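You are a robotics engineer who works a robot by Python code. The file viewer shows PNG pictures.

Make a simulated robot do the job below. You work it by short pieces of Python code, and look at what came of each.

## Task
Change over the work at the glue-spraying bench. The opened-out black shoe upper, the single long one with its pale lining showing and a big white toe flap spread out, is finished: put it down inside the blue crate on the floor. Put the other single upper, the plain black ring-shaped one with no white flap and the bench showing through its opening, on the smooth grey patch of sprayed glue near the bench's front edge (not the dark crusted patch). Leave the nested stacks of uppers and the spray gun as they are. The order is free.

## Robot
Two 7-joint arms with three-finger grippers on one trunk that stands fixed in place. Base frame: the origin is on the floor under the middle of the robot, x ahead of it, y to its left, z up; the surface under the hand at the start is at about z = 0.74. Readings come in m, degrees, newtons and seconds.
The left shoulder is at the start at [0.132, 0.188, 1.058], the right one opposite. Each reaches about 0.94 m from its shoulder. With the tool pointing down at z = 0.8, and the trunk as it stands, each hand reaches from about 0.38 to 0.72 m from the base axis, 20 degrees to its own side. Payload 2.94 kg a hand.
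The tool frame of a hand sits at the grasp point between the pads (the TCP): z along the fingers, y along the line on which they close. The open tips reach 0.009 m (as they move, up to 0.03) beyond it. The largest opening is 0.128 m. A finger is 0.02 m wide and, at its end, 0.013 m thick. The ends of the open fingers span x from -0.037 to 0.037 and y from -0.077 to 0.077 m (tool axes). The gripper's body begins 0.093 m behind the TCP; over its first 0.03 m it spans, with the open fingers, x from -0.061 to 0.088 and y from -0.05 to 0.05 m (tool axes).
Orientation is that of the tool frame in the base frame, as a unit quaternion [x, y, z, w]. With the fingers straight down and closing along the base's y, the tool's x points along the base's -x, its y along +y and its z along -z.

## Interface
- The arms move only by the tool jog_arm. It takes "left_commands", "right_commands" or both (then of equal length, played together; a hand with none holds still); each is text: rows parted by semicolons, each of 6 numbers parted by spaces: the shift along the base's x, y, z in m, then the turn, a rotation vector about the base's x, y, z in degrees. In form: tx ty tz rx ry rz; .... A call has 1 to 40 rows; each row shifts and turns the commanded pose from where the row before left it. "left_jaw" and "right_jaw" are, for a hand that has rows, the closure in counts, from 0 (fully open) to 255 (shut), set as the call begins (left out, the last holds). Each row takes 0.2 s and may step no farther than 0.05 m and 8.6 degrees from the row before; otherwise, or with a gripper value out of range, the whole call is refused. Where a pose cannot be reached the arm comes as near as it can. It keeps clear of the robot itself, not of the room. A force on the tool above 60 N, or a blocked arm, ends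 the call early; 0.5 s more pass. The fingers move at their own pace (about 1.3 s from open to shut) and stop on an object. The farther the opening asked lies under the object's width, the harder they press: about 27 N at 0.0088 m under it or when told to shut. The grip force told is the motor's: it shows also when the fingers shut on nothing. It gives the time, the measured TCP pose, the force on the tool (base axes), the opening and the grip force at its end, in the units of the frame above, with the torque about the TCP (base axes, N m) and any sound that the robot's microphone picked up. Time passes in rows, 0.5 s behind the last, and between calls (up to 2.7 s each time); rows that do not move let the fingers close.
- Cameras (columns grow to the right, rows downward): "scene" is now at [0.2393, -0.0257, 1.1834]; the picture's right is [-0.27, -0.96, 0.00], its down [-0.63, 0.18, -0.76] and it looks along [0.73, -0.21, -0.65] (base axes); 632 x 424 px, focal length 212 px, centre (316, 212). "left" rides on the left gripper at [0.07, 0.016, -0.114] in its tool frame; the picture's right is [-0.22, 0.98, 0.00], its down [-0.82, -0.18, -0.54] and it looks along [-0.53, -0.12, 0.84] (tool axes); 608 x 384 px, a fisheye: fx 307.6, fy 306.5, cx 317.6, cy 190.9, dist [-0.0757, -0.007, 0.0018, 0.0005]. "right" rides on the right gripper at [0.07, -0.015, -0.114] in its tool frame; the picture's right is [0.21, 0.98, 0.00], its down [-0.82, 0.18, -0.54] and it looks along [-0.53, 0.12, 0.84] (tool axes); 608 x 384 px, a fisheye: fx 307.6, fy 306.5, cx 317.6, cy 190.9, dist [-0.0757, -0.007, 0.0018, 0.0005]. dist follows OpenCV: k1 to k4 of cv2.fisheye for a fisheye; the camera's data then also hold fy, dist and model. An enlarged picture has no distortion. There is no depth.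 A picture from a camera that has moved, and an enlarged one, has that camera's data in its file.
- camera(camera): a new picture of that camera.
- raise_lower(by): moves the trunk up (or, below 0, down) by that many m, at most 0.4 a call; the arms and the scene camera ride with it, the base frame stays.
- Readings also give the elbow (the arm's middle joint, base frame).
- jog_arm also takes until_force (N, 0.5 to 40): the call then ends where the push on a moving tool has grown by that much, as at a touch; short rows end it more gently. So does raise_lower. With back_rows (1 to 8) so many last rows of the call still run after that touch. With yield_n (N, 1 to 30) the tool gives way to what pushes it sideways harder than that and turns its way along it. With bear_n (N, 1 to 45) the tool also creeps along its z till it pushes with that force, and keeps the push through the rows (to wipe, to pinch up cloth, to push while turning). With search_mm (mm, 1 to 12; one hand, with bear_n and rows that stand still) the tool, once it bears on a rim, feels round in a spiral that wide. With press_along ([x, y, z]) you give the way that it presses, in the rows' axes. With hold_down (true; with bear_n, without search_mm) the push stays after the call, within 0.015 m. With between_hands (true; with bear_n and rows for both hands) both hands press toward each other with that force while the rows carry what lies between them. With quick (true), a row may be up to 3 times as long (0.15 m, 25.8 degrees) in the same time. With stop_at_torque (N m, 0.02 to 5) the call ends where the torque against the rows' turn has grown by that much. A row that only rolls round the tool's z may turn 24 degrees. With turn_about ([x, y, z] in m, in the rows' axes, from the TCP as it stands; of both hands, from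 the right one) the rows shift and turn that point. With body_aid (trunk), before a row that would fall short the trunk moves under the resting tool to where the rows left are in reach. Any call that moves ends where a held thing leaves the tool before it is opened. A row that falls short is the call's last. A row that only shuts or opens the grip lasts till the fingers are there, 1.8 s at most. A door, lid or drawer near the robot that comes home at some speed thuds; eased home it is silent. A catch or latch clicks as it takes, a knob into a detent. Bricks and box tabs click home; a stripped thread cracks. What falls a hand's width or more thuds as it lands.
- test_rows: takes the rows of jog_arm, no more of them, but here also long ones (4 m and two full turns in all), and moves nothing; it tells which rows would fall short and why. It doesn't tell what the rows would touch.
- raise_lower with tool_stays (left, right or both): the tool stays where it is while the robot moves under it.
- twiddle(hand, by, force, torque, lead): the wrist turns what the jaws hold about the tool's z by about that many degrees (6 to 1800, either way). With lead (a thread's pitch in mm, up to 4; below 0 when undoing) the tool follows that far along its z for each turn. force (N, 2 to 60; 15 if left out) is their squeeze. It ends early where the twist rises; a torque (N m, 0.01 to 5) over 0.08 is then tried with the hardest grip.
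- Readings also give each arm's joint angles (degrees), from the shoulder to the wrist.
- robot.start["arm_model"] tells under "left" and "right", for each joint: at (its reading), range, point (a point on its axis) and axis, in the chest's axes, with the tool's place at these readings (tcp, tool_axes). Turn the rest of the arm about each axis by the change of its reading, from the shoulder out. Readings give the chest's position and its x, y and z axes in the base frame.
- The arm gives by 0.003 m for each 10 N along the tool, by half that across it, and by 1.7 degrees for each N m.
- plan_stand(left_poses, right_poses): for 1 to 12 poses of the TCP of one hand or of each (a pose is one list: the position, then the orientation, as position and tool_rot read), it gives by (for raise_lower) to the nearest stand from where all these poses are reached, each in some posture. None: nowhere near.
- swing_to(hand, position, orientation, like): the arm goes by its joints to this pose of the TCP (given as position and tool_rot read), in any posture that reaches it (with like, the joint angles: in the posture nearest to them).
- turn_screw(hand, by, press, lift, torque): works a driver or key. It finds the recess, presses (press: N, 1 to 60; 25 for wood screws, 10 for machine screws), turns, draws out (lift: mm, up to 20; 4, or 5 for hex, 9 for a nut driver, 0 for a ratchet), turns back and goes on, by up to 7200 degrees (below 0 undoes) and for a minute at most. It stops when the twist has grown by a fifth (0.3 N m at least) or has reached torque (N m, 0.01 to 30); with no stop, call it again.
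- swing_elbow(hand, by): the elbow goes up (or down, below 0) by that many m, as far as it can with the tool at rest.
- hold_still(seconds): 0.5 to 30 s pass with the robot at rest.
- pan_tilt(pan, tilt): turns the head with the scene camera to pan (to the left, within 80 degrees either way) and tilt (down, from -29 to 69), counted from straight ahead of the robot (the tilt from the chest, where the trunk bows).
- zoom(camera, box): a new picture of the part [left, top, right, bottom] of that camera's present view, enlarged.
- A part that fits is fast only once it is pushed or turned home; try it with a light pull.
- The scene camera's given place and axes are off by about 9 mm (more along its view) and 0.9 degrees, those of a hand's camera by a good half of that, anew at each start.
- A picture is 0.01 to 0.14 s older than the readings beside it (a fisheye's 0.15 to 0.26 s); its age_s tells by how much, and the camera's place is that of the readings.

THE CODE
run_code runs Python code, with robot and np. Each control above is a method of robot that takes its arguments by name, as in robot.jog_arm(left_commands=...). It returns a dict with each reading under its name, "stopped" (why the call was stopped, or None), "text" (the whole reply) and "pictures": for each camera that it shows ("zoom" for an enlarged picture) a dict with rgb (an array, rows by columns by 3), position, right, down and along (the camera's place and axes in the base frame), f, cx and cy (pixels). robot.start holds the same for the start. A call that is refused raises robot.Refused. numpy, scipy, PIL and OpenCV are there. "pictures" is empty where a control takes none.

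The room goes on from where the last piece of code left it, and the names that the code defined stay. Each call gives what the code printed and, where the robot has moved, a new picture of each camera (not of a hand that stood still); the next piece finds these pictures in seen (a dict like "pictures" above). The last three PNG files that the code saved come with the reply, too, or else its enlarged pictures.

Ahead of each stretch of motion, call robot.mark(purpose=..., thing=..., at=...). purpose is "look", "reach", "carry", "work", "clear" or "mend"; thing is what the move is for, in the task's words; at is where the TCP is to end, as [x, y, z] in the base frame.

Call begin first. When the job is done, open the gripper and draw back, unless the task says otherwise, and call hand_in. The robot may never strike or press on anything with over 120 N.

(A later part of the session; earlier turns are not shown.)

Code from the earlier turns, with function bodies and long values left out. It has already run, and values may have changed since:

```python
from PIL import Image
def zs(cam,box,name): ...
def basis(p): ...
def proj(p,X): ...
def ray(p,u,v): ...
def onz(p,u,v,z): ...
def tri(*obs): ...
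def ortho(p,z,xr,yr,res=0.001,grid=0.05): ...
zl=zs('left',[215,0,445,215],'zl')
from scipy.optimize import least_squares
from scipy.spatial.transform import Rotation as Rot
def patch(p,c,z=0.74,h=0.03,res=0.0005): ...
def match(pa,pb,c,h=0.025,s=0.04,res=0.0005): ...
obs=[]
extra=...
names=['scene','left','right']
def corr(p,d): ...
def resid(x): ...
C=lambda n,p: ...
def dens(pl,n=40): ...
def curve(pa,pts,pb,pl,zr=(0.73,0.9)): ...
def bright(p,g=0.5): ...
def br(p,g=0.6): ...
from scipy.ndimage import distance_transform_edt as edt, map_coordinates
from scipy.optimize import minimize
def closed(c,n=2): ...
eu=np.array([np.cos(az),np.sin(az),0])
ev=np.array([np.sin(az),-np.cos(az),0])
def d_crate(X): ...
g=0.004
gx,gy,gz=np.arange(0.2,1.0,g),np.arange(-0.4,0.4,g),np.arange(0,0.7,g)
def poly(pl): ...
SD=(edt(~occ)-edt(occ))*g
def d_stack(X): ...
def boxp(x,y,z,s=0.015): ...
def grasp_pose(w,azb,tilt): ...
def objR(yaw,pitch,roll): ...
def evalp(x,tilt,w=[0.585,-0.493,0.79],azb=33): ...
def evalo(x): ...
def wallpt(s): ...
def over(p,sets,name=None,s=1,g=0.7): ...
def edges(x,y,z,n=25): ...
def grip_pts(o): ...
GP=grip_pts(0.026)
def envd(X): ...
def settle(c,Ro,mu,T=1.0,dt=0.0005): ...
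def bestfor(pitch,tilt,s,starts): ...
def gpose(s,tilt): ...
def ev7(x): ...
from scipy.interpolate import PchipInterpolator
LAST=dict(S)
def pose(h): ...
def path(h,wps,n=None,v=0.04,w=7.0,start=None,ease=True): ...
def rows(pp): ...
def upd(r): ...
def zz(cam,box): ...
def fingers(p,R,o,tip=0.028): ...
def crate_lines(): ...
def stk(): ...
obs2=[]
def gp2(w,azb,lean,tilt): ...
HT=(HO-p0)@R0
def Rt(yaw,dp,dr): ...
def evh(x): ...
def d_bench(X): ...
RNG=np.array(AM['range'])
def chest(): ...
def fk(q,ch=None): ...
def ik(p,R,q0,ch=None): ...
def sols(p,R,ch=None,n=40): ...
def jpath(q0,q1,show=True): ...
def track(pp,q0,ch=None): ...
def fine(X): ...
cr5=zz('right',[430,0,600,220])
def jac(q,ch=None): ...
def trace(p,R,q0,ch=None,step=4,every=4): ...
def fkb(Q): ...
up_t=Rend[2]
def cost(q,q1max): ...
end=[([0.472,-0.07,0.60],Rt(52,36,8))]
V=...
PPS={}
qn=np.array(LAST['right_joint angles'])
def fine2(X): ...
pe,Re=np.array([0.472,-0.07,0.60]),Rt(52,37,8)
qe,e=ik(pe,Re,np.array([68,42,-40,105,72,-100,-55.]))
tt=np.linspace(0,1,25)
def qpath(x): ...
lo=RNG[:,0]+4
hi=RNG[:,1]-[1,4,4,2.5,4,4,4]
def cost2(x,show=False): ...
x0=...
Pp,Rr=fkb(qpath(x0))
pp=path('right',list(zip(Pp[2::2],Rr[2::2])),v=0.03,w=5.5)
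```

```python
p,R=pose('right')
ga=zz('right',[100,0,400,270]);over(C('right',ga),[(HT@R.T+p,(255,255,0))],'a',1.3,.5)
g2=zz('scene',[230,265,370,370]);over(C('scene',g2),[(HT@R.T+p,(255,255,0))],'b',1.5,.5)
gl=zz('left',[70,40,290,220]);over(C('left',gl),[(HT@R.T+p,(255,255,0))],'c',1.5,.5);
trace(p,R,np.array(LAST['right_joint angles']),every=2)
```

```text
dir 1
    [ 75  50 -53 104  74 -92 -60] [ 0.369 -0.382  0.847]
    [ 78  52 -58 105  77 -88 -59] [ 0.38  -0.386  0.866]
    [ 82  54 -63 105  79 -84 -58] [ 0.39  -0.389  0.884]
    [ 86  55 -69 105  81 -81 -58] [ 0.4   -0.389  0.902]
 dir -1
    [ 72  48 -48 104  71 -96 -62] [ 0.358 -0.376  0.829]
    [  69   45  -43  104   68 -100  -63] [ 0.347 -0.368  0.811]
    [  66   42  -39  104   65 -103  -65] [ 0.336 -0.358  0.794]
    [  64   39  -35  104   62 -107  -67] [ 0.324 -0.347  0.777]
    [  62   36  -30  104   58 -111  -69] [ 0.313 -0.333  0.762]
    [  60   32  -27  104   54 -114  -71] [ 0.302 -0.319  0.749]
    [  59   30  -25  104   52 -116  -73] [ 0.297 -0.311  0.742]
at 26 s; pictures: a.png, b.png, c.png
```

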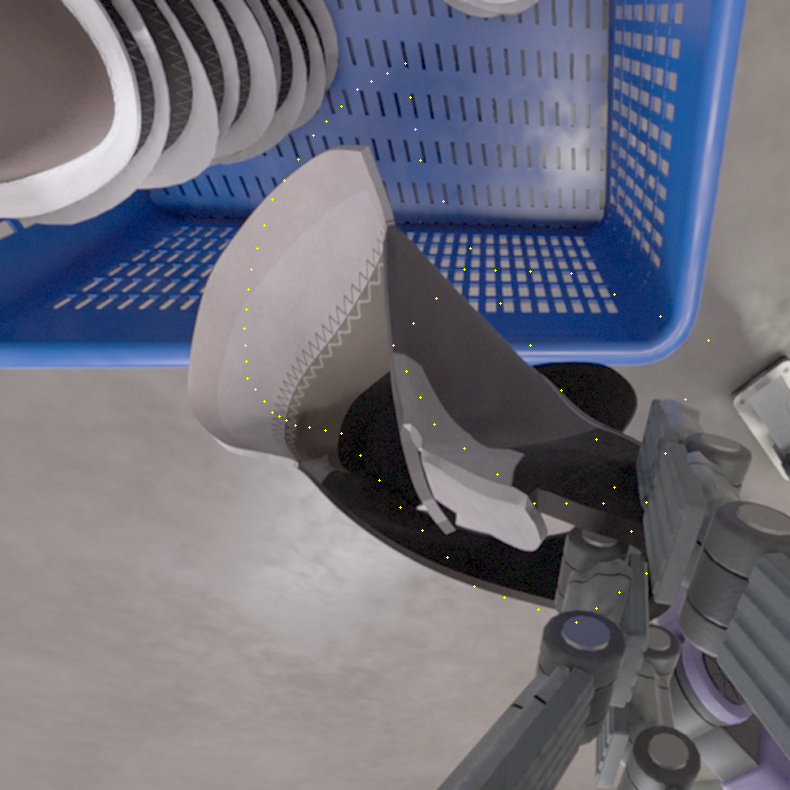

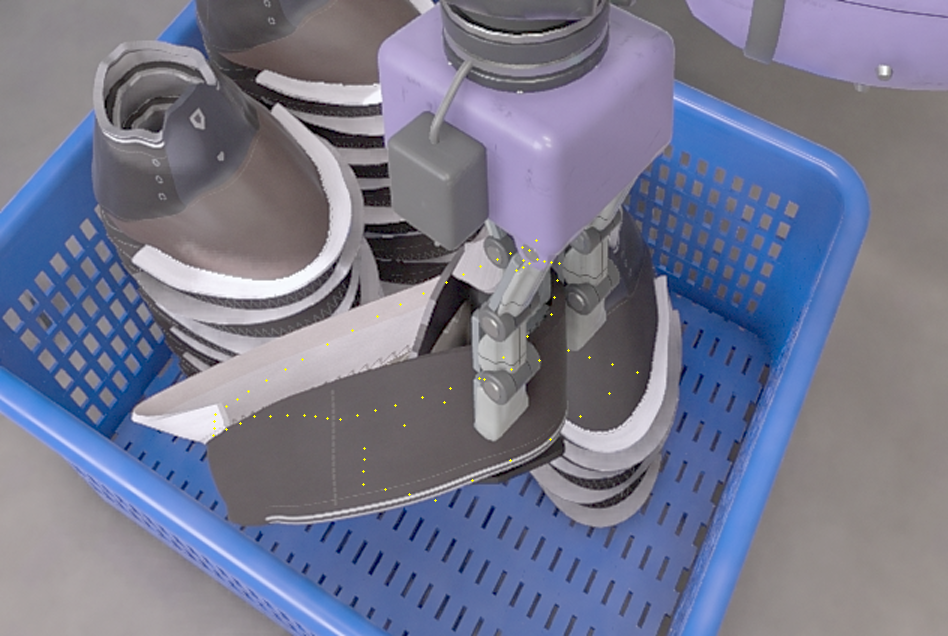

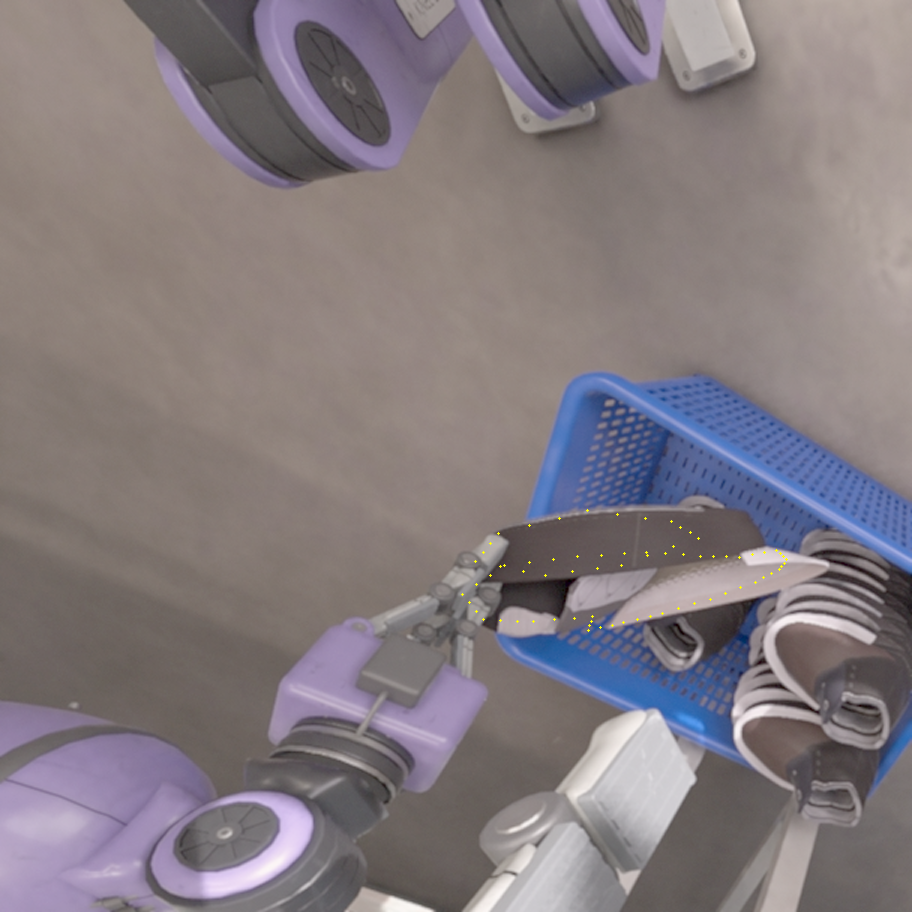

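```python
extra['logo1']=extra['logo1'][:4]+[('right',cr5,370/1.5,663/1.5)]
extra['logo2']=extra['logo2'][:4]+[('right',cr5,513/1.5,808/1.5),('scene',g2,198/1.5,118/1.5)]
extra['logo3']=extra['logo3'][:2]+[('right',cr5,395/1.5,846/1.5)]
extra['flapend']=extra['flapend'][:4]+[('right',cr5,400/1.5,668/1.5)]
extra['rimnear']=extra['rimnear'][:3]+[('right',ga,678/1.3,343/1.3),('right',cr5,628/1.5,420/1.5),('left',gl,590/1.5,384/1.5)]
extra['fc1']=[('left',zl,233,134),('right',ga,603/1.3,221/1.3)]
extra['fc2']=[('left',zl,461,304),('right',ga,156/1.3,202/1.3),('right',cr5,560/1.5,700/1.5)]
extra['seam1']=[('scene',g2,205/1.5,443/1.5),('left',gl,762/1.5,548/1.5),('right',ga,297/1.3,461/1.3)]
allobs=obs2+[(v,False) for v in extra.values()]
X0=np.array([tri(*[o[1:] for o in ob])[0] for ob,_ in allobs]);ix=[len(obs2)+list(extra).index(n) for n in ('fc1','fc2')]
sol=least_squares(lambda x:np.r_[resid(x),(x[19:].reshape(-1,3)[ix,2]-0.006)/0.003],np.r_[np.zeros(18),0.74,X0.ravel()],loss='soft_l1')
D={n:sol.x[6*i:6*i+6] for i,n in enumerate(names)}
for n in names:print(n,np.round(D[n][:3],4),np.round(np.degrees(D[n][3:]),2))
print('zt',sol.x[18],'rms',np.sqrt(np.mean(sol.fun**2)),np.abs(sol.fun).max())
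X=sol.x[19:].reshape(-1,3)
for k_,v in zip(extra,X[len(obs):]):print(k_,np.round(v,3))
GA,G2,GL=C('right',ga),C('scene',g2),C('left',gl)
print('toe',tri((G2,133/1.5,415/1.5),(GL,828/1.5,567/1.5)),'tip',tri((GA,365/1.3,148/1.3),(GL,607/1.5,628/1.5)))
fl=np.array([(365,148),(320,158),(270,195),(225,250),(200,310),(188,380),(200,420),(235,450),(290,458)])/1.3
fg=np.array([(607,628),(660,619),(720,607),(770,595),(805,582),(828,567),(805,556),(770,553),(742,560)])/1.5
curve(GA,fl.round(1).tolist(),GL,fg,zr=(0.3,0.7))
gt=zz('right',[100,0,400,110])
for n,z in zip('ab',(0.006,0.285)):
    Image.fromarray(np.hstack([ortho(br(p_),z,(0.3,0.8),(-0.3,0.25),0.001) for p_ in (C('left',zl),C('right',cr5),C('right',gt))])).save(n+'.png')
```

```text
scene [0.003  0.0135 0.0118] [0.03 0.28 1.48]
left [ 0.001  -0.0024 -0.0024] [-0.01  0.32  0.24]
right [-0.0071 -0.0029  0.0094] [-0.34  0.07 -0.06]
zt 0.7348052424764655 rms 0.8419331242418546 5.321302976442818
logo1 [ 0.65  -0.149  0.238]
logo2 [0.744 0.085 0.406]
logo3 [0.867 0.006 0.407]
rimnear [ 0.362 -0.076  0.277]
flapend [ 0.673 -0.077  0.149]
tip [ 0.475 -0.574  0.787]
t1 [ 0.489 -0.485  0.79 ]
t2 [ 0.504 -0.523  0.786]
t3 [ 0.518 -0.561  0.782]
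fc1 [ 0.4   -0.069  0.006]
fc2 [0.723 0.25  0.005]
seam1 [0.535 0.093 0.433]
toe (array([0.5841, 0.1382, 0.3831]), [0.002, 0.002]) tip (array([ 0.568 , -0.0679,  0.4814]), [0.0017, 0.0017])
(280.8, 113.8) [([0.57, -0.065, 0.472], np.float64(0.0002))]
(246.2, 121.5) [([0.581, -0.044, 0.445], np.float64(0.0002))]
(207.7, 150.0) [([0.592, -0.01, 0.417], np.float64(0.0002))]
(173.1, 192.3) [([0.601, 0.036, 0.392], np.float64(0.0002))]
(153.8, 238.5) [([0.599, 0.07, 0.394], np.float64(0.0002)), ([0.607, 0.102, 0.346], np.float64(0.0002))]
(144.6, 292.3) [([0.589, 0.092, 0.418], np.float64(0.0001)), ([0.593, 0.116, 0.389], np.float64(0.0001))]
(153.8, 323.1) [([0.573, 0.066, 0.47], np.float64(0.0001)), ([0.58, 0.136, 0.391], np.float64(0.0002))]
(180.8, 346.2) [([0.558, 0.032, 0.514], np.float64(0.0001)), ([0.559, 0.125, 0.412], np.float64(0.0001))]
(223.1, 352.3) [([0.545, -0.004, 0.544], np.float64(0.0001)), ([0.539, 0.079, 0.448], np.float64(0.0001))]
at 26 s; pictures: a.png, b.png
```

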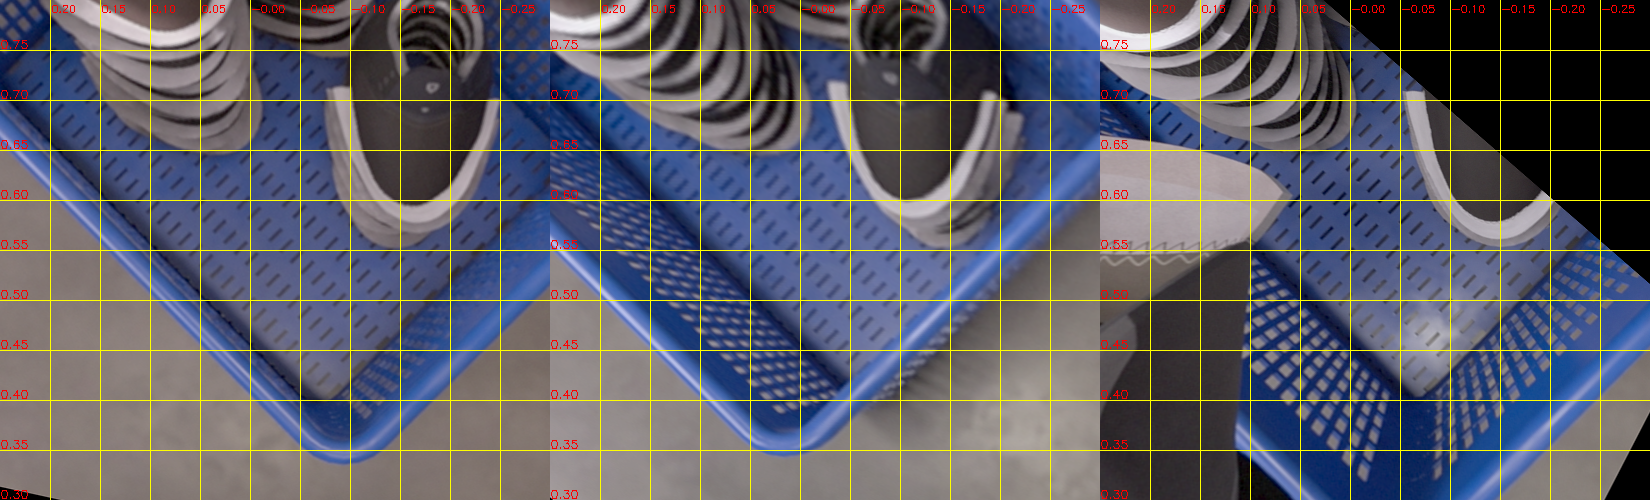

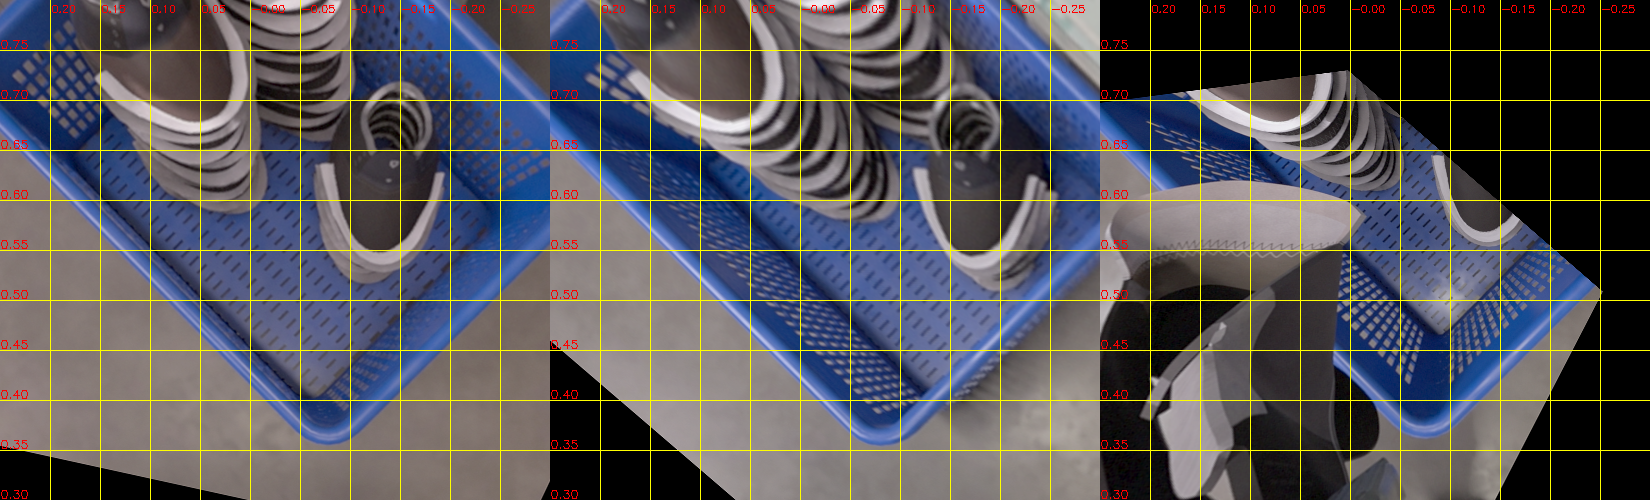

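```python
O=np.array([0.391,-0.075,0])
_ds=d_stack
def d_stack(X): return map_coordinates(SD,((X-[gx[0]+0.002,gy[0]+0.005,0])/g).T,order=1,mode='nearest')
g=0.004
p1,R1=pose('right')
hr=np.array([(0.47,-0.075,0.605),(0.50,-0.09,0.59),(0.53,-0.075,0.53),(0.555,-0.05,0.475),(0.57,-0.066,0.475),(0.581,-0.044,0.445),(0.592,-0.01,0.417),(0.601,0.036,0.392),(0.60,0.08,0.385),(0.593,0.116,0.385),(0.583,0.138,0.387),(0.559,0.125,0.412),(0.535,0.093,0.433),(0.505,0.055,0.49),(0.475,0.01,0.545),(0.46,-0.04,0.59)])
hb=np.array([(0.445,-0.075,0.545),(0.44,-0.01,0.505),(0.475,0.05,0.44),(0.51,0.08,0.395),(0.535,0.06,0.38),(0.53,0.0,0.40),(0.50,-0.055,0.46),(0.475,-0.085,0.52)])
HO=np.vstack([closed(hr,3),closed(hb,3),[(0.45,-0.06,0.49)]]);HT=(HO-p1)@R1
Image.fromarray(np.hstack([over(GA,[(HO,(255,255,0))],None,1.0,.6),over(GL,[(HO,(255,255,0))],None,1.0,.6)])).save('a.png');over(G2,[(HO,(255,255,0))],'b',1.0,.6)
def R2(dy,dp,dr): return (Rot.from_rotvec(-ev*np.radians(dp))*Rot.from_rotvec(eu*np.radians(dr))*Rot.from_euler('z',dy,degrees=True)).as_matrix()@R1
def evh(x,dz=0):
    R=R2(*x[2:5]);Y=HT@R.T;p=np.array([x[0],x[1],0.008-Y[:,2].min()+dz]);Y=Y+p;G=GP@R.T+p
    return dict(p=p,R=R,oc=d_crate(Y).min(),os=d_stack(Y).min(),gc=d_crate(G).min(),gs=d_stack(G).min(),c=Y.mean(0))
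for dp in (-15,-8,0,8):
  for dr in (-15,0,15):
    f=lambda y:(lambda e:-min(e['oc']+.004,e['os'],e['gc']-0.012,e['gs']-0.012))(evh([y[0]*.01,y[1]*.01,y[2]*5,dp,dr]))
    r=min([minimize(f,x0,method='Nelder-Mead',options=dict(initial_simplex=np.vstack([x0,x0+np.eye(3)]))) for x0 in (np.array([47,-7,-3.]),np.array([47.5,-8.5,-1]),np.array([46.5,-6.5,-4]))],key=lambda r:r.fun)
    e=evh([r.x[0]*.01,r.x[1]*.01,r.x[2]*5,dp,dr]);print(dp,dr,round(r.x[2]*5),round(-r.fun,3),{k:np.round(e[k],3).tolist() for k in ('p','c','oc','os','gc','gs')},np.round(e['R'][:,2],2))
R=R2(-15,0,0);pp=path('right',[([0.474,-0.07,0.52],R),([0.474,-0.07,0.2],R)],v=0.025);print(np.round(pp[0][:,2],3),robot.test_rows(right_commands=rows(pp))['text'])
q=np.array(LAST['right_joint angles'])
for p,R in list(zip(pp[0],pp[1].as_matrix()))[::3]:
    q,e=ik(p,R,q);print(np.round(p,3),np.round(q).astype(int),round(e,2),np.round(fk(q)[2][3],2))
```

```text
-15 -15 12 0.001 {'p': [0.467, -0.083, 0.2], 'c': [0.551, 0.001, 0.089], 'oc': -0.003, 'os': 0.001, 'gc': 0.013, 'gs': 0.065} [ 0.07  0.03 -1.  ]
-15 0 9 0.002 {'p': [0.497, -0.11, 0.187], 'c': [0.56, -0.005, 0.082], 'oc': -0.002, 'os': 0.002, 'gc': 0.014, 'gs': 0.031} [-0.11  0.22 -0.97]
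-15 15 -20 -0.007 {'p': [0.494, -0.076, 0.18], 'c': [0.567, 0.025, 0.076], 'oc': -0.011, 'os': -0.007, 'gc': 0.005, 'gs': 0.005} [-0.25  0.5  -0.83]
-8 -15 7 0.011 {'p': [0.465, -0.079, 0.217], 'c': [0.545, -0.008, 0.095], 'oc': 0.007, 'os': 0.011, 'gc': 0.023, 'gs': 0.074} [-0.01 -0.03 -1.  ]
-8 0 0 0.007 {'p': [0.491, -0.091, 0.206], 'c': [0.556, -0.002, 0.088], 'oc': 0.003, 'os': 0.007, 'gc': 0.026, 'gs': 0.045} [-0.19  0.18 -0.97]
-8 15 -17 0.004 {'p': [0.499, -0.092, 0.201], 'c': [0.56, 0.002, 0.085], 'oc': 0.0, 'os': 0.004, 'gc': 0.016, 'gs': 0.016} [-0.33  0.42 -0.85]
0 -15 6 0.013 {'p': [0.478, -0.062, 0.237], 'c': [0.548, -0.006, 0.102], 'oc': 0.009, 'os': 0.013, 'gc': 0.029, 'gs': 0.074} [-0.11 -0.12 -0.99]
0 0 -16 0.008 {'p': [0.471, -0.073, 0.228], 'c': [0.543, -0.014, 0.095], 'oc': 0.004, 'os': 0.008, 'gc': 0.02, 'gs': 0.071} [-0.25  0.16 -0.96]
0 15 -25 0.011 {'p': [0.491, -0.089, 0.232], 'c': [0.546, -0.016, 0.099], 'oc': 0.007, 'os': 0.011, 'gc': 0.023, 'gs': 0.048} [-0.39  0.37 -0.85]
8 -15 7 0.015 {'p': [0.501, -0.047, 0.266], 'c': [0.555, -0.004, 0.12], 'oc': 0.011, 'os': 0.015, 'gc': 0.037, 'gs': 0.07} [-0.21 -0.22 -0.95]
8 0 -17 0.009 {'p': [0.472, -0.071, 0.251], 'c': [0.53, -0.026, 0.107], 'oc': 0.005, 'os': 0.009, 'gc': 0.021, 'gs': 0.079} [-0.34  0.07 -0.94]
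8 15 -33 0.018 {'p': [0.485, -0.081, 0.262], 'c': [0.532, -0.034, 0.114], 'oc': 0.014, 'os': 0.018, 'gc': 0.03, 'gs': 0.069} [-0.44  0.31 -0.84]
[0.6   0.59  0.572 0.549 0.526 0.503 0.48  0.457 0.434 0.411 0.388 0.365
 0.342 0.319 0.296 0.273 0.251 0.228 0.209 0.2  ] right hand would fall short: row 17, 18, 19 (row 17: the arm is stretched; short by 0.019 m and 0.0 degrees; the last pose is in reach with the trunk moved by -0.1 m; with body_aid the robot looks for a place from which the rows are in reach)
[ 0.472 -0.07   0.6  ] [ 73  49 -51 104  73 -94 -61] 0.0 [ 0.36 -0.38  0.84]
[ 0.474 -0.07   0.549] [ 69  47 -51 100  69 -88 -57] 0.0 [ 0.35 -0.38  0.82]
[ 0.474 -0.07   0.48 ] [ 66  43 -52  91  64 -80 -57] 0.0 [ 0.33 -0.36  0.79]
[ 0.474 -0.07   0.411] [ 65  38 -55  78  62 -74 -64] 0.0 [ 0.32 -0.34  0.77]
[ 0.474 -0.07   0.342] [ 65  31 -56  62  62 -66 -72] 0.0 [ 0.32 -0.3   0.75]
[ 0.474 -0.07   0.273] [ 67  20 -55  36  64 -58 -87] 0.0 [ 0.32 -0.22  0.74]
[ 0.474 -0.07   0.209] [  70    9  -52   10   70  -47 -103] 2.92 [ 0.32 -0.15  0.74]
at 26 s; pictures: scene, a.png, b.png
```

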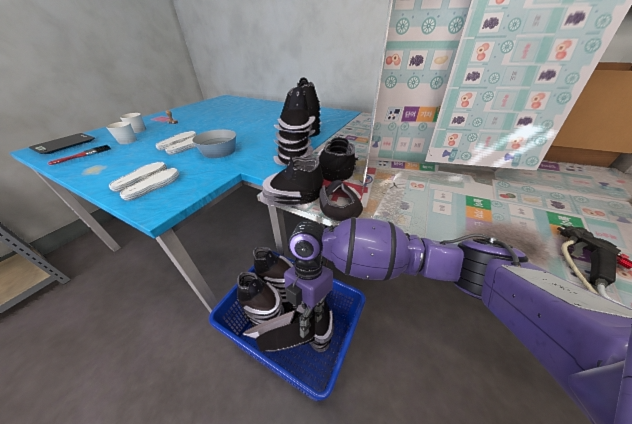

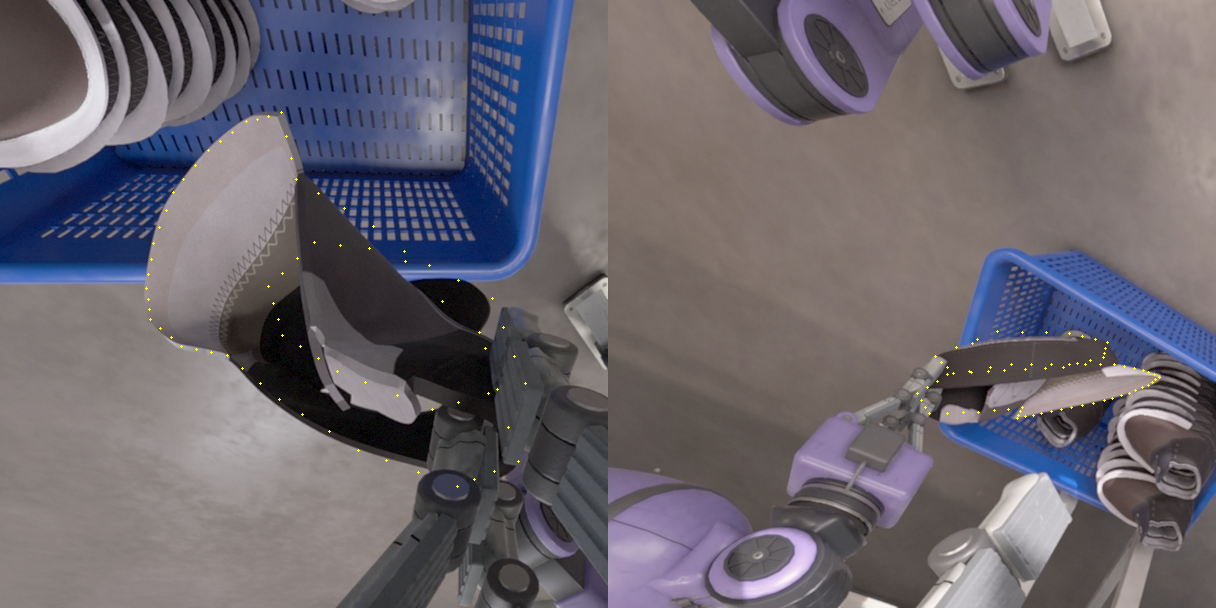

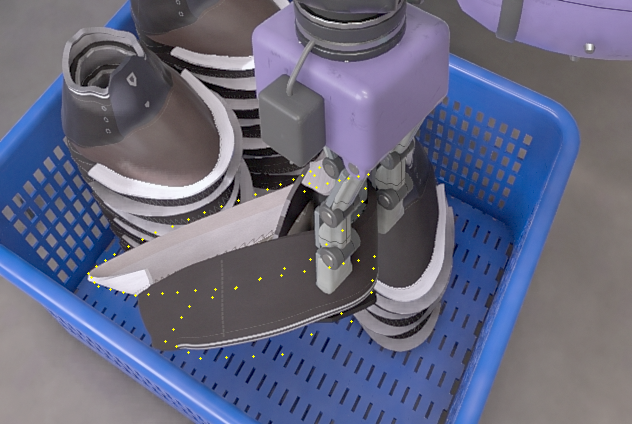

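```python
dp,dr=-3,-8
f=lambda y:(lambda e:-min(e['oc']+.004,e['os'],e['gc']-0.012,e['gs']-0.012))(evh([y[0]*.01,y[1]*.01,y[2]*5,dp,dr]))
r=min([minimize(f,x0,method='Nelder-Mead',options=dict(initial_simplex=np.vstack([x0,x0+np.eye(3)]))) for x0 in (np.array([47,-7,-1.]),np.array([47.5,-8.5,0]),np.array([46.5,-6.5,-2]))],key=lambda r:r.fun)
e=evh([r.x[0]*.01,r.x[1]*.01,r.x[2]*5,dp,dr]);print(r.x[2]*5,{k:np.round(e[k],3).tolist() for k in ('p','c','oc','os','gc','gs')})
pf,Rf=e['p'],e['R']
pp=path('right',[([pf[0],pf[1],0.52],Rf)],n=7)
print(min(d_crate(HT@R.T+p).min() for p,R in zip(pp[0],pp[1].as_matrix())))
robot.mark(purpose='carry',thing='opened-out black shoe upper with the white toe flap',at=pf.tolist())
r=upd(robot.jog_arm(right_commands=rows(pp)))
```

```text
4.094606185989759 {'p': [0.488, -0.074, 0.226], 'c': [0.554, -0.002, 0.097], 'oc': 0.006, 'os': 0.01, 'gc': 0.04, 'gs': 0.059}
0.03313567863440724
clock: 27.4
left_position: [0.4217, 0.3296, 0.9821]
left_tool_rot: [-0.001, 1.0, -0.001, 0.0]
left_contact_force: [0.6, -0.2, 0.9]
left_moment: [-0.02, -0.03, 0.01]
left_opening: 0.128
left_gripper_force: 0.0
left_joint angles: [113.1, 117.7, -55.1, 128.3, -63.2, 96.7, -136.9]
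left_elbow: [0.1592, 0.5366, 1.165]
right_position: [0.4883, -0.0724, 0.5188]
right_tool_rot: [0.897, -0.434, -0.071, 0.031]
right_contact_force: [-0.3, 0.2, -0.2]
right_moment: [-0.05, 0.06, -0.02]
right_opening: 0.0001
right_gripper_force: 9.9
right_joint angles: [71.7, 45.0, -57.3, 97.8, 59.0, -86.8, -65.3]
right_elbow: [0.3565, -0.3599, 0.815]
right joints allow a turn about the tool's z of: [300.0, -110.0]
trunk travel left (down, up): [-0.253, 0.294]
chest position: [0.0822, -0.0005, 1.0548]
chest axes: [[0.8003, 0.0, -0.5997], [0.0, 1.0, 0.0], [0.5997, 0.0, 0.8003]]
head pan, tilt: [-15.8, 40.6]
at 28 s; pictures: scene, right
```

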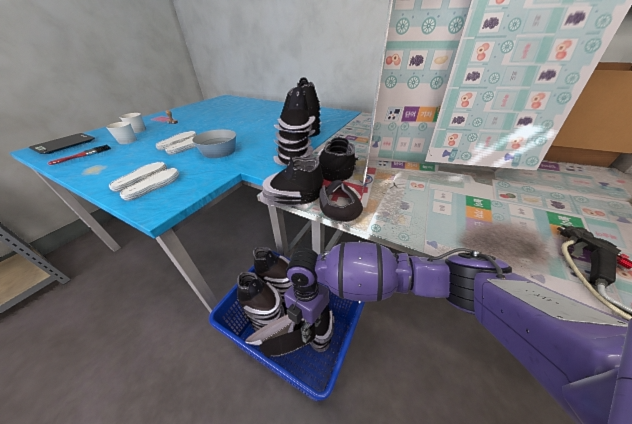

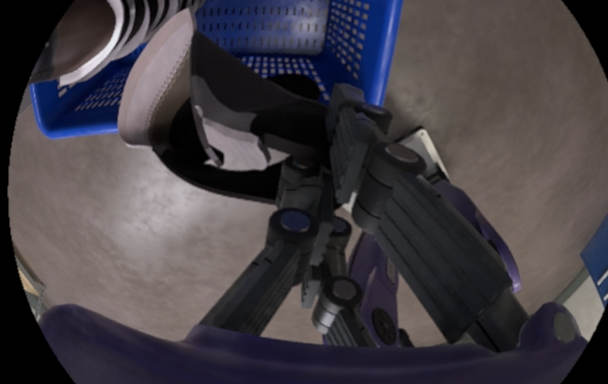

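```python
def views(sb=[230,265,370,390],lb=[110,40,300,220]):
    global ga,g2,gl,GA,G2,GL
    p,R=pose('right');Y=HT@R.T+p
    ga=zz('right',[100,0,400,270]);GA=C('right',ga);over(GA,[(Y,(255,255,0))],'a',1.3,.5)
    g2=zz('scene',sb);G2=C('scene',g2);over(G2,[(Y,(255,255,0))],'b',1.5,.5)
    gl=zz('left',lb);GL=C('left',gl);over(GL,[(Y,(255,255,0))],'c',1.3,.5)
views()
```

```text
at 28 s; pictures: a.png, b.png, c.png
```

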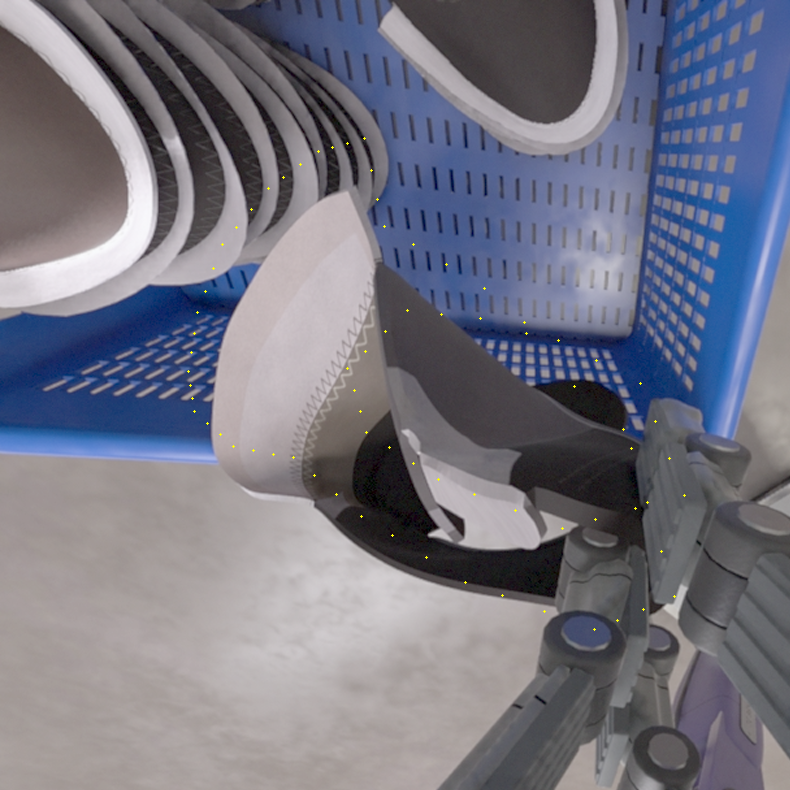

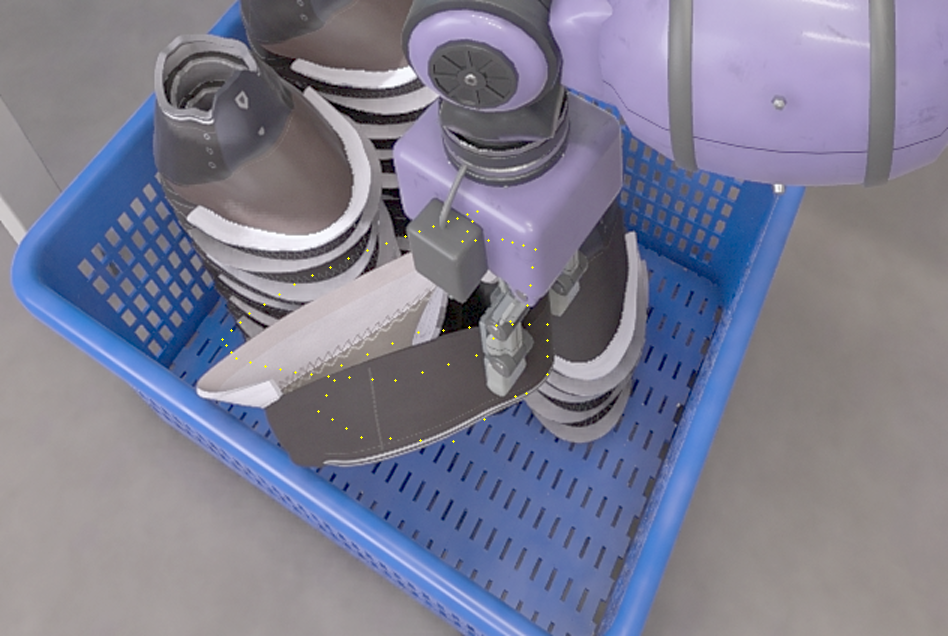

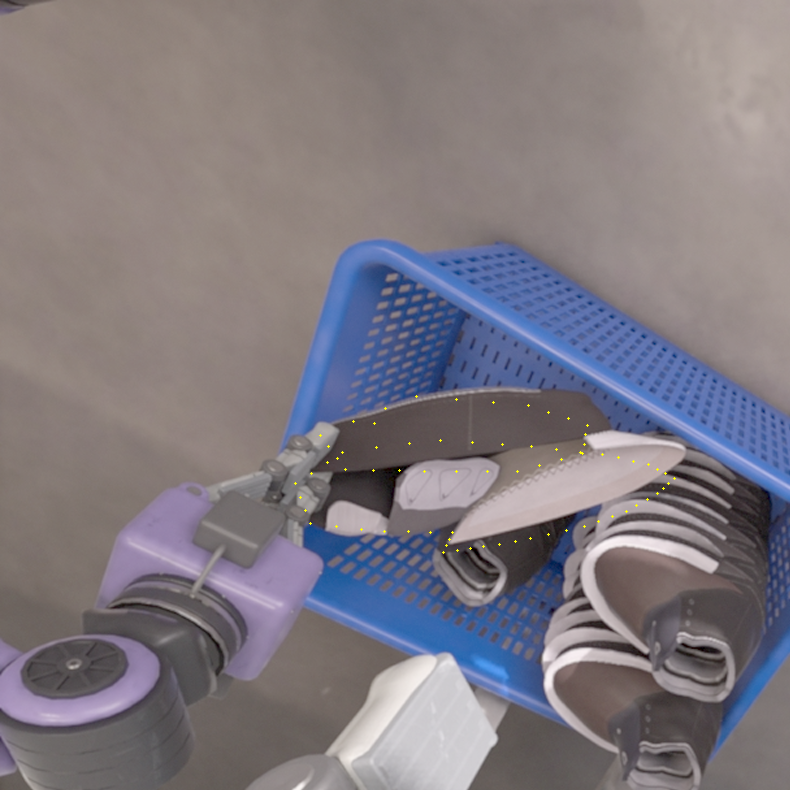

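```python
toe=tri((G2,196/1.5,391/1.5),(GL,686/1.3,450/1.3));s1=tri((GA,313/1.3,503/1.3),(G2,264/1.5,408/1.5),(GL,606/1.3,433/1.3));tp_=tri((GA,347/1.3,192/1.3),(GL,450/1.3,542/1.3));bt=tri((G2,297/1.5,466/1.5),(GL,585/1.3,395/1.3))
for n,t in (('toe',toe),('seam',s1),('tip',tp_),('bottom',bt)):print(n,t,'u,v',np.round([(t[0]-O)@eu,(t[0]-O)@ev],3))
p,R=pose('right');print('tcp uv',(p-O)@eu,(p-O)@ev)
old=(np.array([(0.584,0.138,0.385),(0.535,0.093,0.433),(0.569,-0.067,0.478)])-p1)@R1@R.T;new=np.array([toe[0],s1[0],tp_[0]])-p
Ra,rs=Rot.align_vectors(new,old);print(Ra.as_rotvec(degrees=True),rs)
HT2=Ra.apply(HT@R.T)@R;pc,Rc=p,R
def ev3(x):
    R=Rot.from_euler('z',x[2],degrees=True).as_matrix()@Rc;Y=HT2@R.T;p=np.array([x[0],x[1],0.008-Y[:,2].min()]);Y=Y+p;G=GP@R.T+p
    return dict(p=p,R=R,oc=d_crate(Y).min(),os=d_stack(Y).min(),gc=d_crate(G).min(),gs=d_stack(G).min(),c=Y.mean(0))
f=lambda y:(lambda e:-min(e['oc'],e['os'],e['gc']-0.012,e['gs']-0.012))(ev3([y[0]*.01,y[1]*.01,y[2]*5]))
for x0 in (np.array([48,-7,-2.]),np.array([49.5,-8.5,0]),np.array([47.5,-7.5,-3])):
    r=minimize(f,x0,method='Nelder-Mead',options=dict(initial_simplex=np.vstack([x0,x0+np.eye(3)])));e=ev3(r.x*[.01,.01,5]);print(round(r.x[2]*5),{k:np.round(e[k],3).tolist() for k in ('p','c','oc','os','gc','gs')})
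```

```text
toe (array([0.5877, 0.1499, 0.3047]), [0.0022, 0.0022]) u,v [ 0.298 -0.022]
seam (array([0.5421, 0.097 , 0.3564]), [0.0005, 0.0014, 0.0012]) u,v [ 0.228 -0.016]
tip (array([ 0.5948, -0.0558,  0.4124]), [0.0026, 0.0026]) u,v [0.158 0.13 ]
bottom (array([0.5114, 0.0824, 0.3288]), [0.002, 0.0019]) u,v [ 0.196 -0.027]
tcp uv 0.07098961503514946 0.06659222595139226
[1.58709155 1.3366723  6.21016503] 0.007515741803009669
-7 {'p': [0.494, -0.078, 0.224], 'c': [0.557, -0.003, 0.096], 'oc': 0.008, 'os': 0.008, 'gc': 0.044, 'gs': 0.055}
-7 {'p': [0.494, -0.078, 0.224], 'c': [0.557, -0.003, 0.096], 'oc': 0.007, 'os': 0.007, 'gc': 0.044, 'gs': 0.055}
-14 {'p': [0.481, -0.073, 0.224], 'c': [0.552, -0.006, 0.096], 'oc': 0.006, 'os': 0.006, 'gc': 0.029, 'gs': 0.065}
at 28 s; pictures: none, as the robot has not moved
```

```python
Rf=Rot.from_euler('z',-14,degrees=True).as_matrix()@Rc;pf=np.array([0.483,-0.077,0.21])
pp=path('right',[([pf[0],pf[1],0.513],Rf),([pf[0],pf[1],0.38],Rf)],v=0.02,w=3.0)
print(np.round([d_crate(HT2@R.T+p).min() for p,R in zip(pp[0],pp[1].as_matrix())],3))
robot.mark(purpose='carry',thing='opened-out black shoe upper with the white toe flap',at=pf.tolist())
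r=upd(robot.jog_arm(right_commands=rows(pp)));HT=HT2
views()
```

```text
[0.014 0.015 0.02  0.026 0.031 0.036 0.042 0.041 0.038 0.034 0.029 0.028
 0.026 0.024 0.023]
clock: 30.8
left_position: [0.4217, 0.3296, 0.9821]
left_tool_rot: [-0.001, 1.0, -0.001, 0.0]
left_contact_force: [0.2, -0.1, -1.0]
left_moment: [0.03, 0.0, -0.01]
left_opening: 0.128
left_gripper_force: 0.0
left_joint angles: [113.1, 117.7, -55.1, 128.3, -63.2, 96.7, -136.9]
left_elbow: [0.1592, 0.5366, 1.165]
right_position: [0.4836, -0.077, 0.3791]
right_tool_rot: [0.839, -0.539, -0.072, 0.021]
right_contact_force: [0.0, 0.1, -1.0]
right_moment: [-0.05, 0.02, 0.03]
right_opening: 0.0001
right_gripper_force: 8.2
right_joint angles: [65.0, 35.8, -58.6, 76.3, 51.9, -71.3, -63.4]
right_elbow: [0.3195, -0.323, 0.7632]
right joints allow a turn about the tool's z of: [290.0, -120.0]
trunk travel left (down, up): [-0.253, 0.294]
chest position: [0.0822, -0.0005, 1.0548]
chest axes: [[0.8003, 0.0, -0.5996], [0.0, 1.0, 0.0], [0.5996, 0.0, 0.8003]]
head pan, tilt: [-15.8, 40.6]
at 31 s; pictures: scene, right, a.png, b.png, c.png
```

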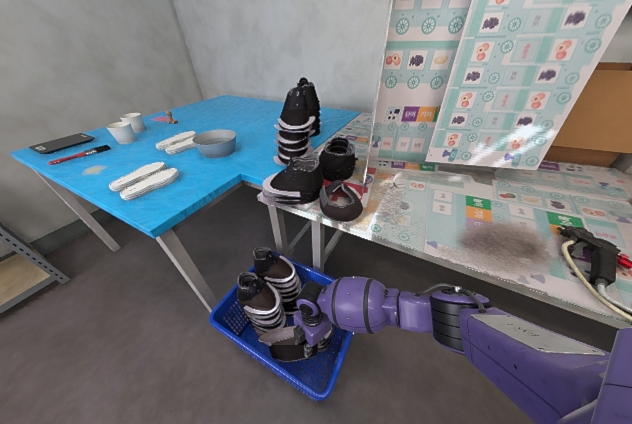

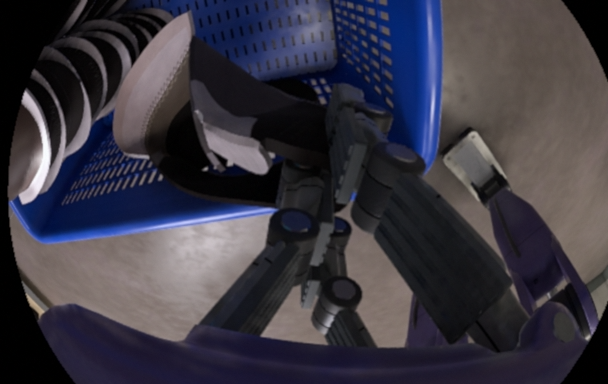

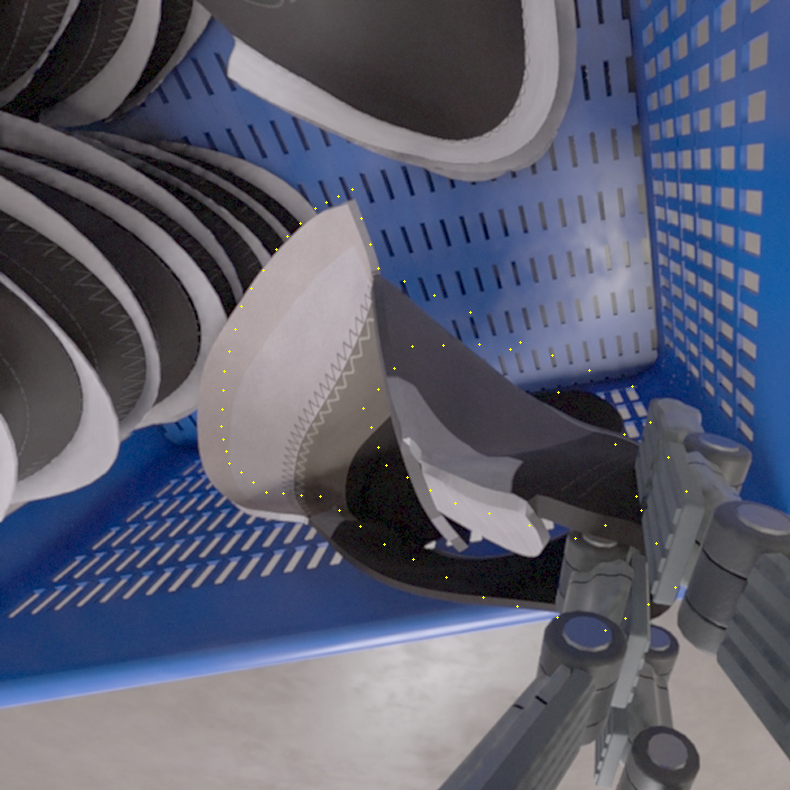

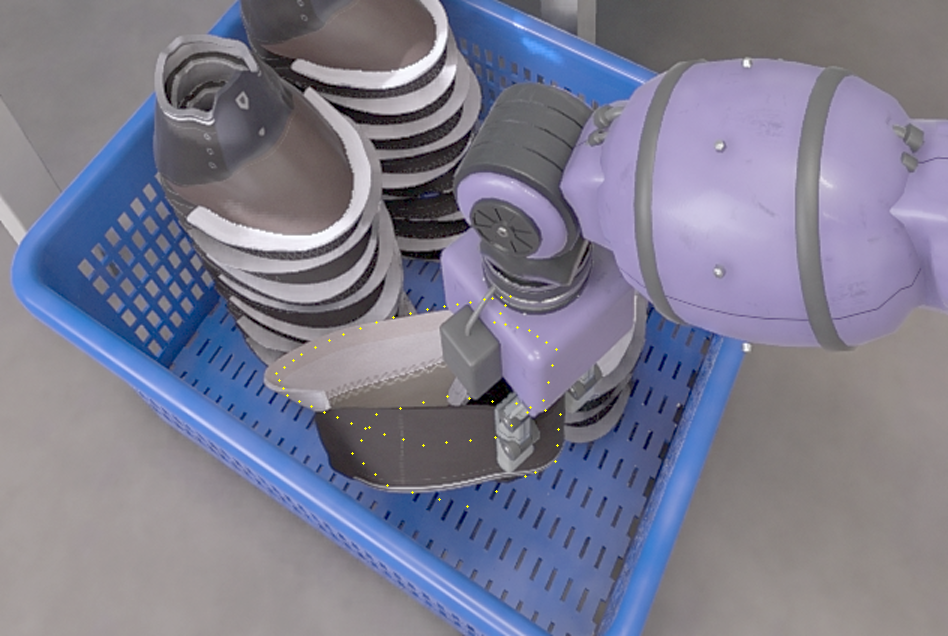

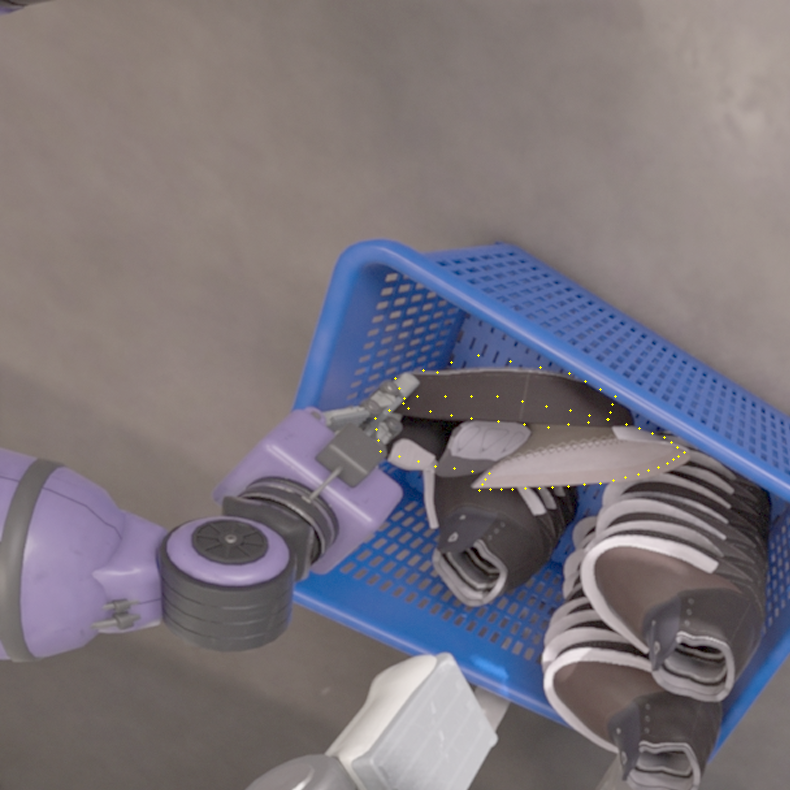

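```python
r=upd(robot.raise_lower(by=-0.09))
```

```text
clock: 32.4
left_position: [0.4202, 0.3292, 0.8915]
left_tool_rot: [0.0, 1.0, 0.0, 0.001]
left_contact_force: [-0.2, -0.8, -0.4]
left_moment: [-0.01, 0.0, -0.04]
left_opening: 0.128
left_gripper_force: 0.0
left_joint angles: [93.0, 130.4, -34.3, 130.6, -55.8, 88.0, -142.7]
left_elbow: [0.1392, 0.5107, 1.125]
right_position: [0.4826, -0.0783, 0.292]
right_tool_rot: [0.839, -0.539, -0.074, 0.023]
right_contact_force: [-0.5, 0.3, -0.4]
right_moment: [-0.02, 0.04, -0.01]
right_opening: 0.0001
right_gripper_force: 9.0
right_joint angles: [63.5, 36.5, -51.5, 82.2, 46.3, -76.2, -63.4]
right_elbow: [0.3201, -0.3278, 0.6505]
trunk travel left (down, up): [-0.163, 0.384]
chest position: [0.1079, -0.0004, 0.9599]
chest axes: [[0.7463, 0.0, -0.6656], [0.0, 1.0, 0.0], [0.6656, 0.0, 0.7463]]
head pan, tilt: [-15.8, 40.6]
at 33 s; pictures: scene, right, left
```

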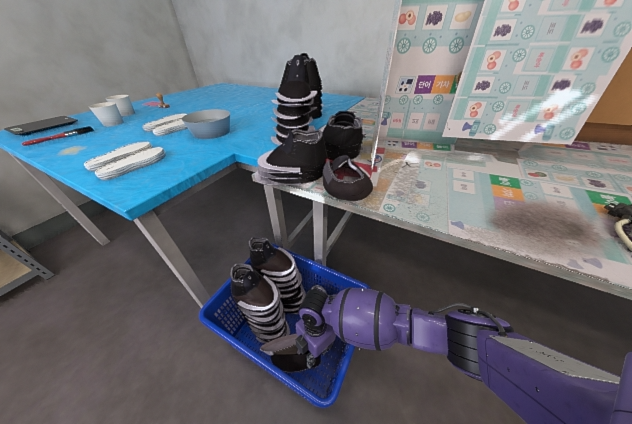

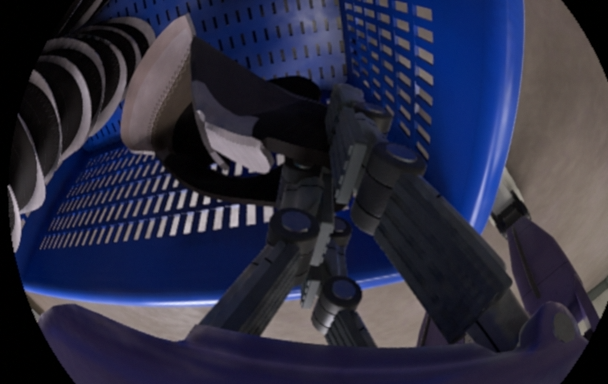

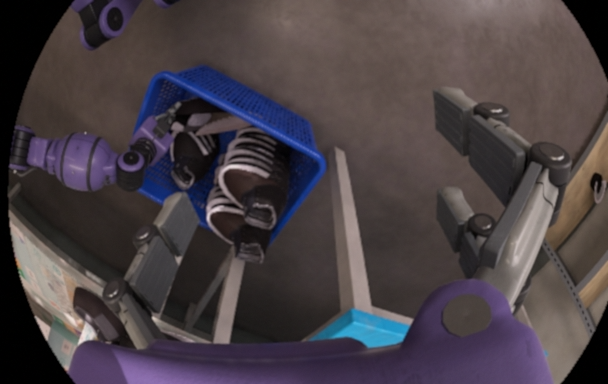

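```python
views([215,260,375,410],[110,40,330,250])
p,R=pose('right')
for tp,dp in (([0.481,-0.079,0.222],0),([0.472,-0.083,0.195],-5),([0.468,-0.084,0.18],-6),([0.468,-0.084,0.16],-6),([0.47,-0.084,0.17],-12)):
    Rr=Rot.from_rotvec(-ev*np.radians(dp)).as_matrix()@R;G=GP@Rr.T+tp;Y=HT@Rr.T+tp
    print(tp,dp,np.round(Rr[:,2],2),np.round([d_crate(G).min(),d_stack(G).min(),d_crate(Y).min(),d_stack(Y).min(),Y[:,2].min()],3),robot.test_rows(right_commands=rows(path('right',[(tp,Rr)])))['text'][:90])
```

```text
[0.481, -0.079, 0.222] 0 [-0.15  0.04 -0.99] [ 0.03   0.061  0.011 -0.004  0.005] every row is in reach
[0.472, -0.083, 0.195] -5 [-0.09  0.1  -0.99] [ 0.011  0.06   0.006  0.001 -0.008] every row is in reach
[0.468, -0.084, 0.18] -6 [-0.08  0.11 -0.99] [ 0.005  0.061  0.003  0.004 -0.02 ] every row is in reach
[0.468, -0.084, 0.16] -6 [-0.08  0.11 -0.99] [ 0.003  0.051  0.002  0.004 -0.04 ] every row is in reach
[0.47, -0.084, 0.17] -12 [-0.    0.19 -0.98] [-0.006  0.059  0.005 -0.013 -0.011] every row is in reach
at 33 s; pictures: scene, a.png, b.png, c.png
```

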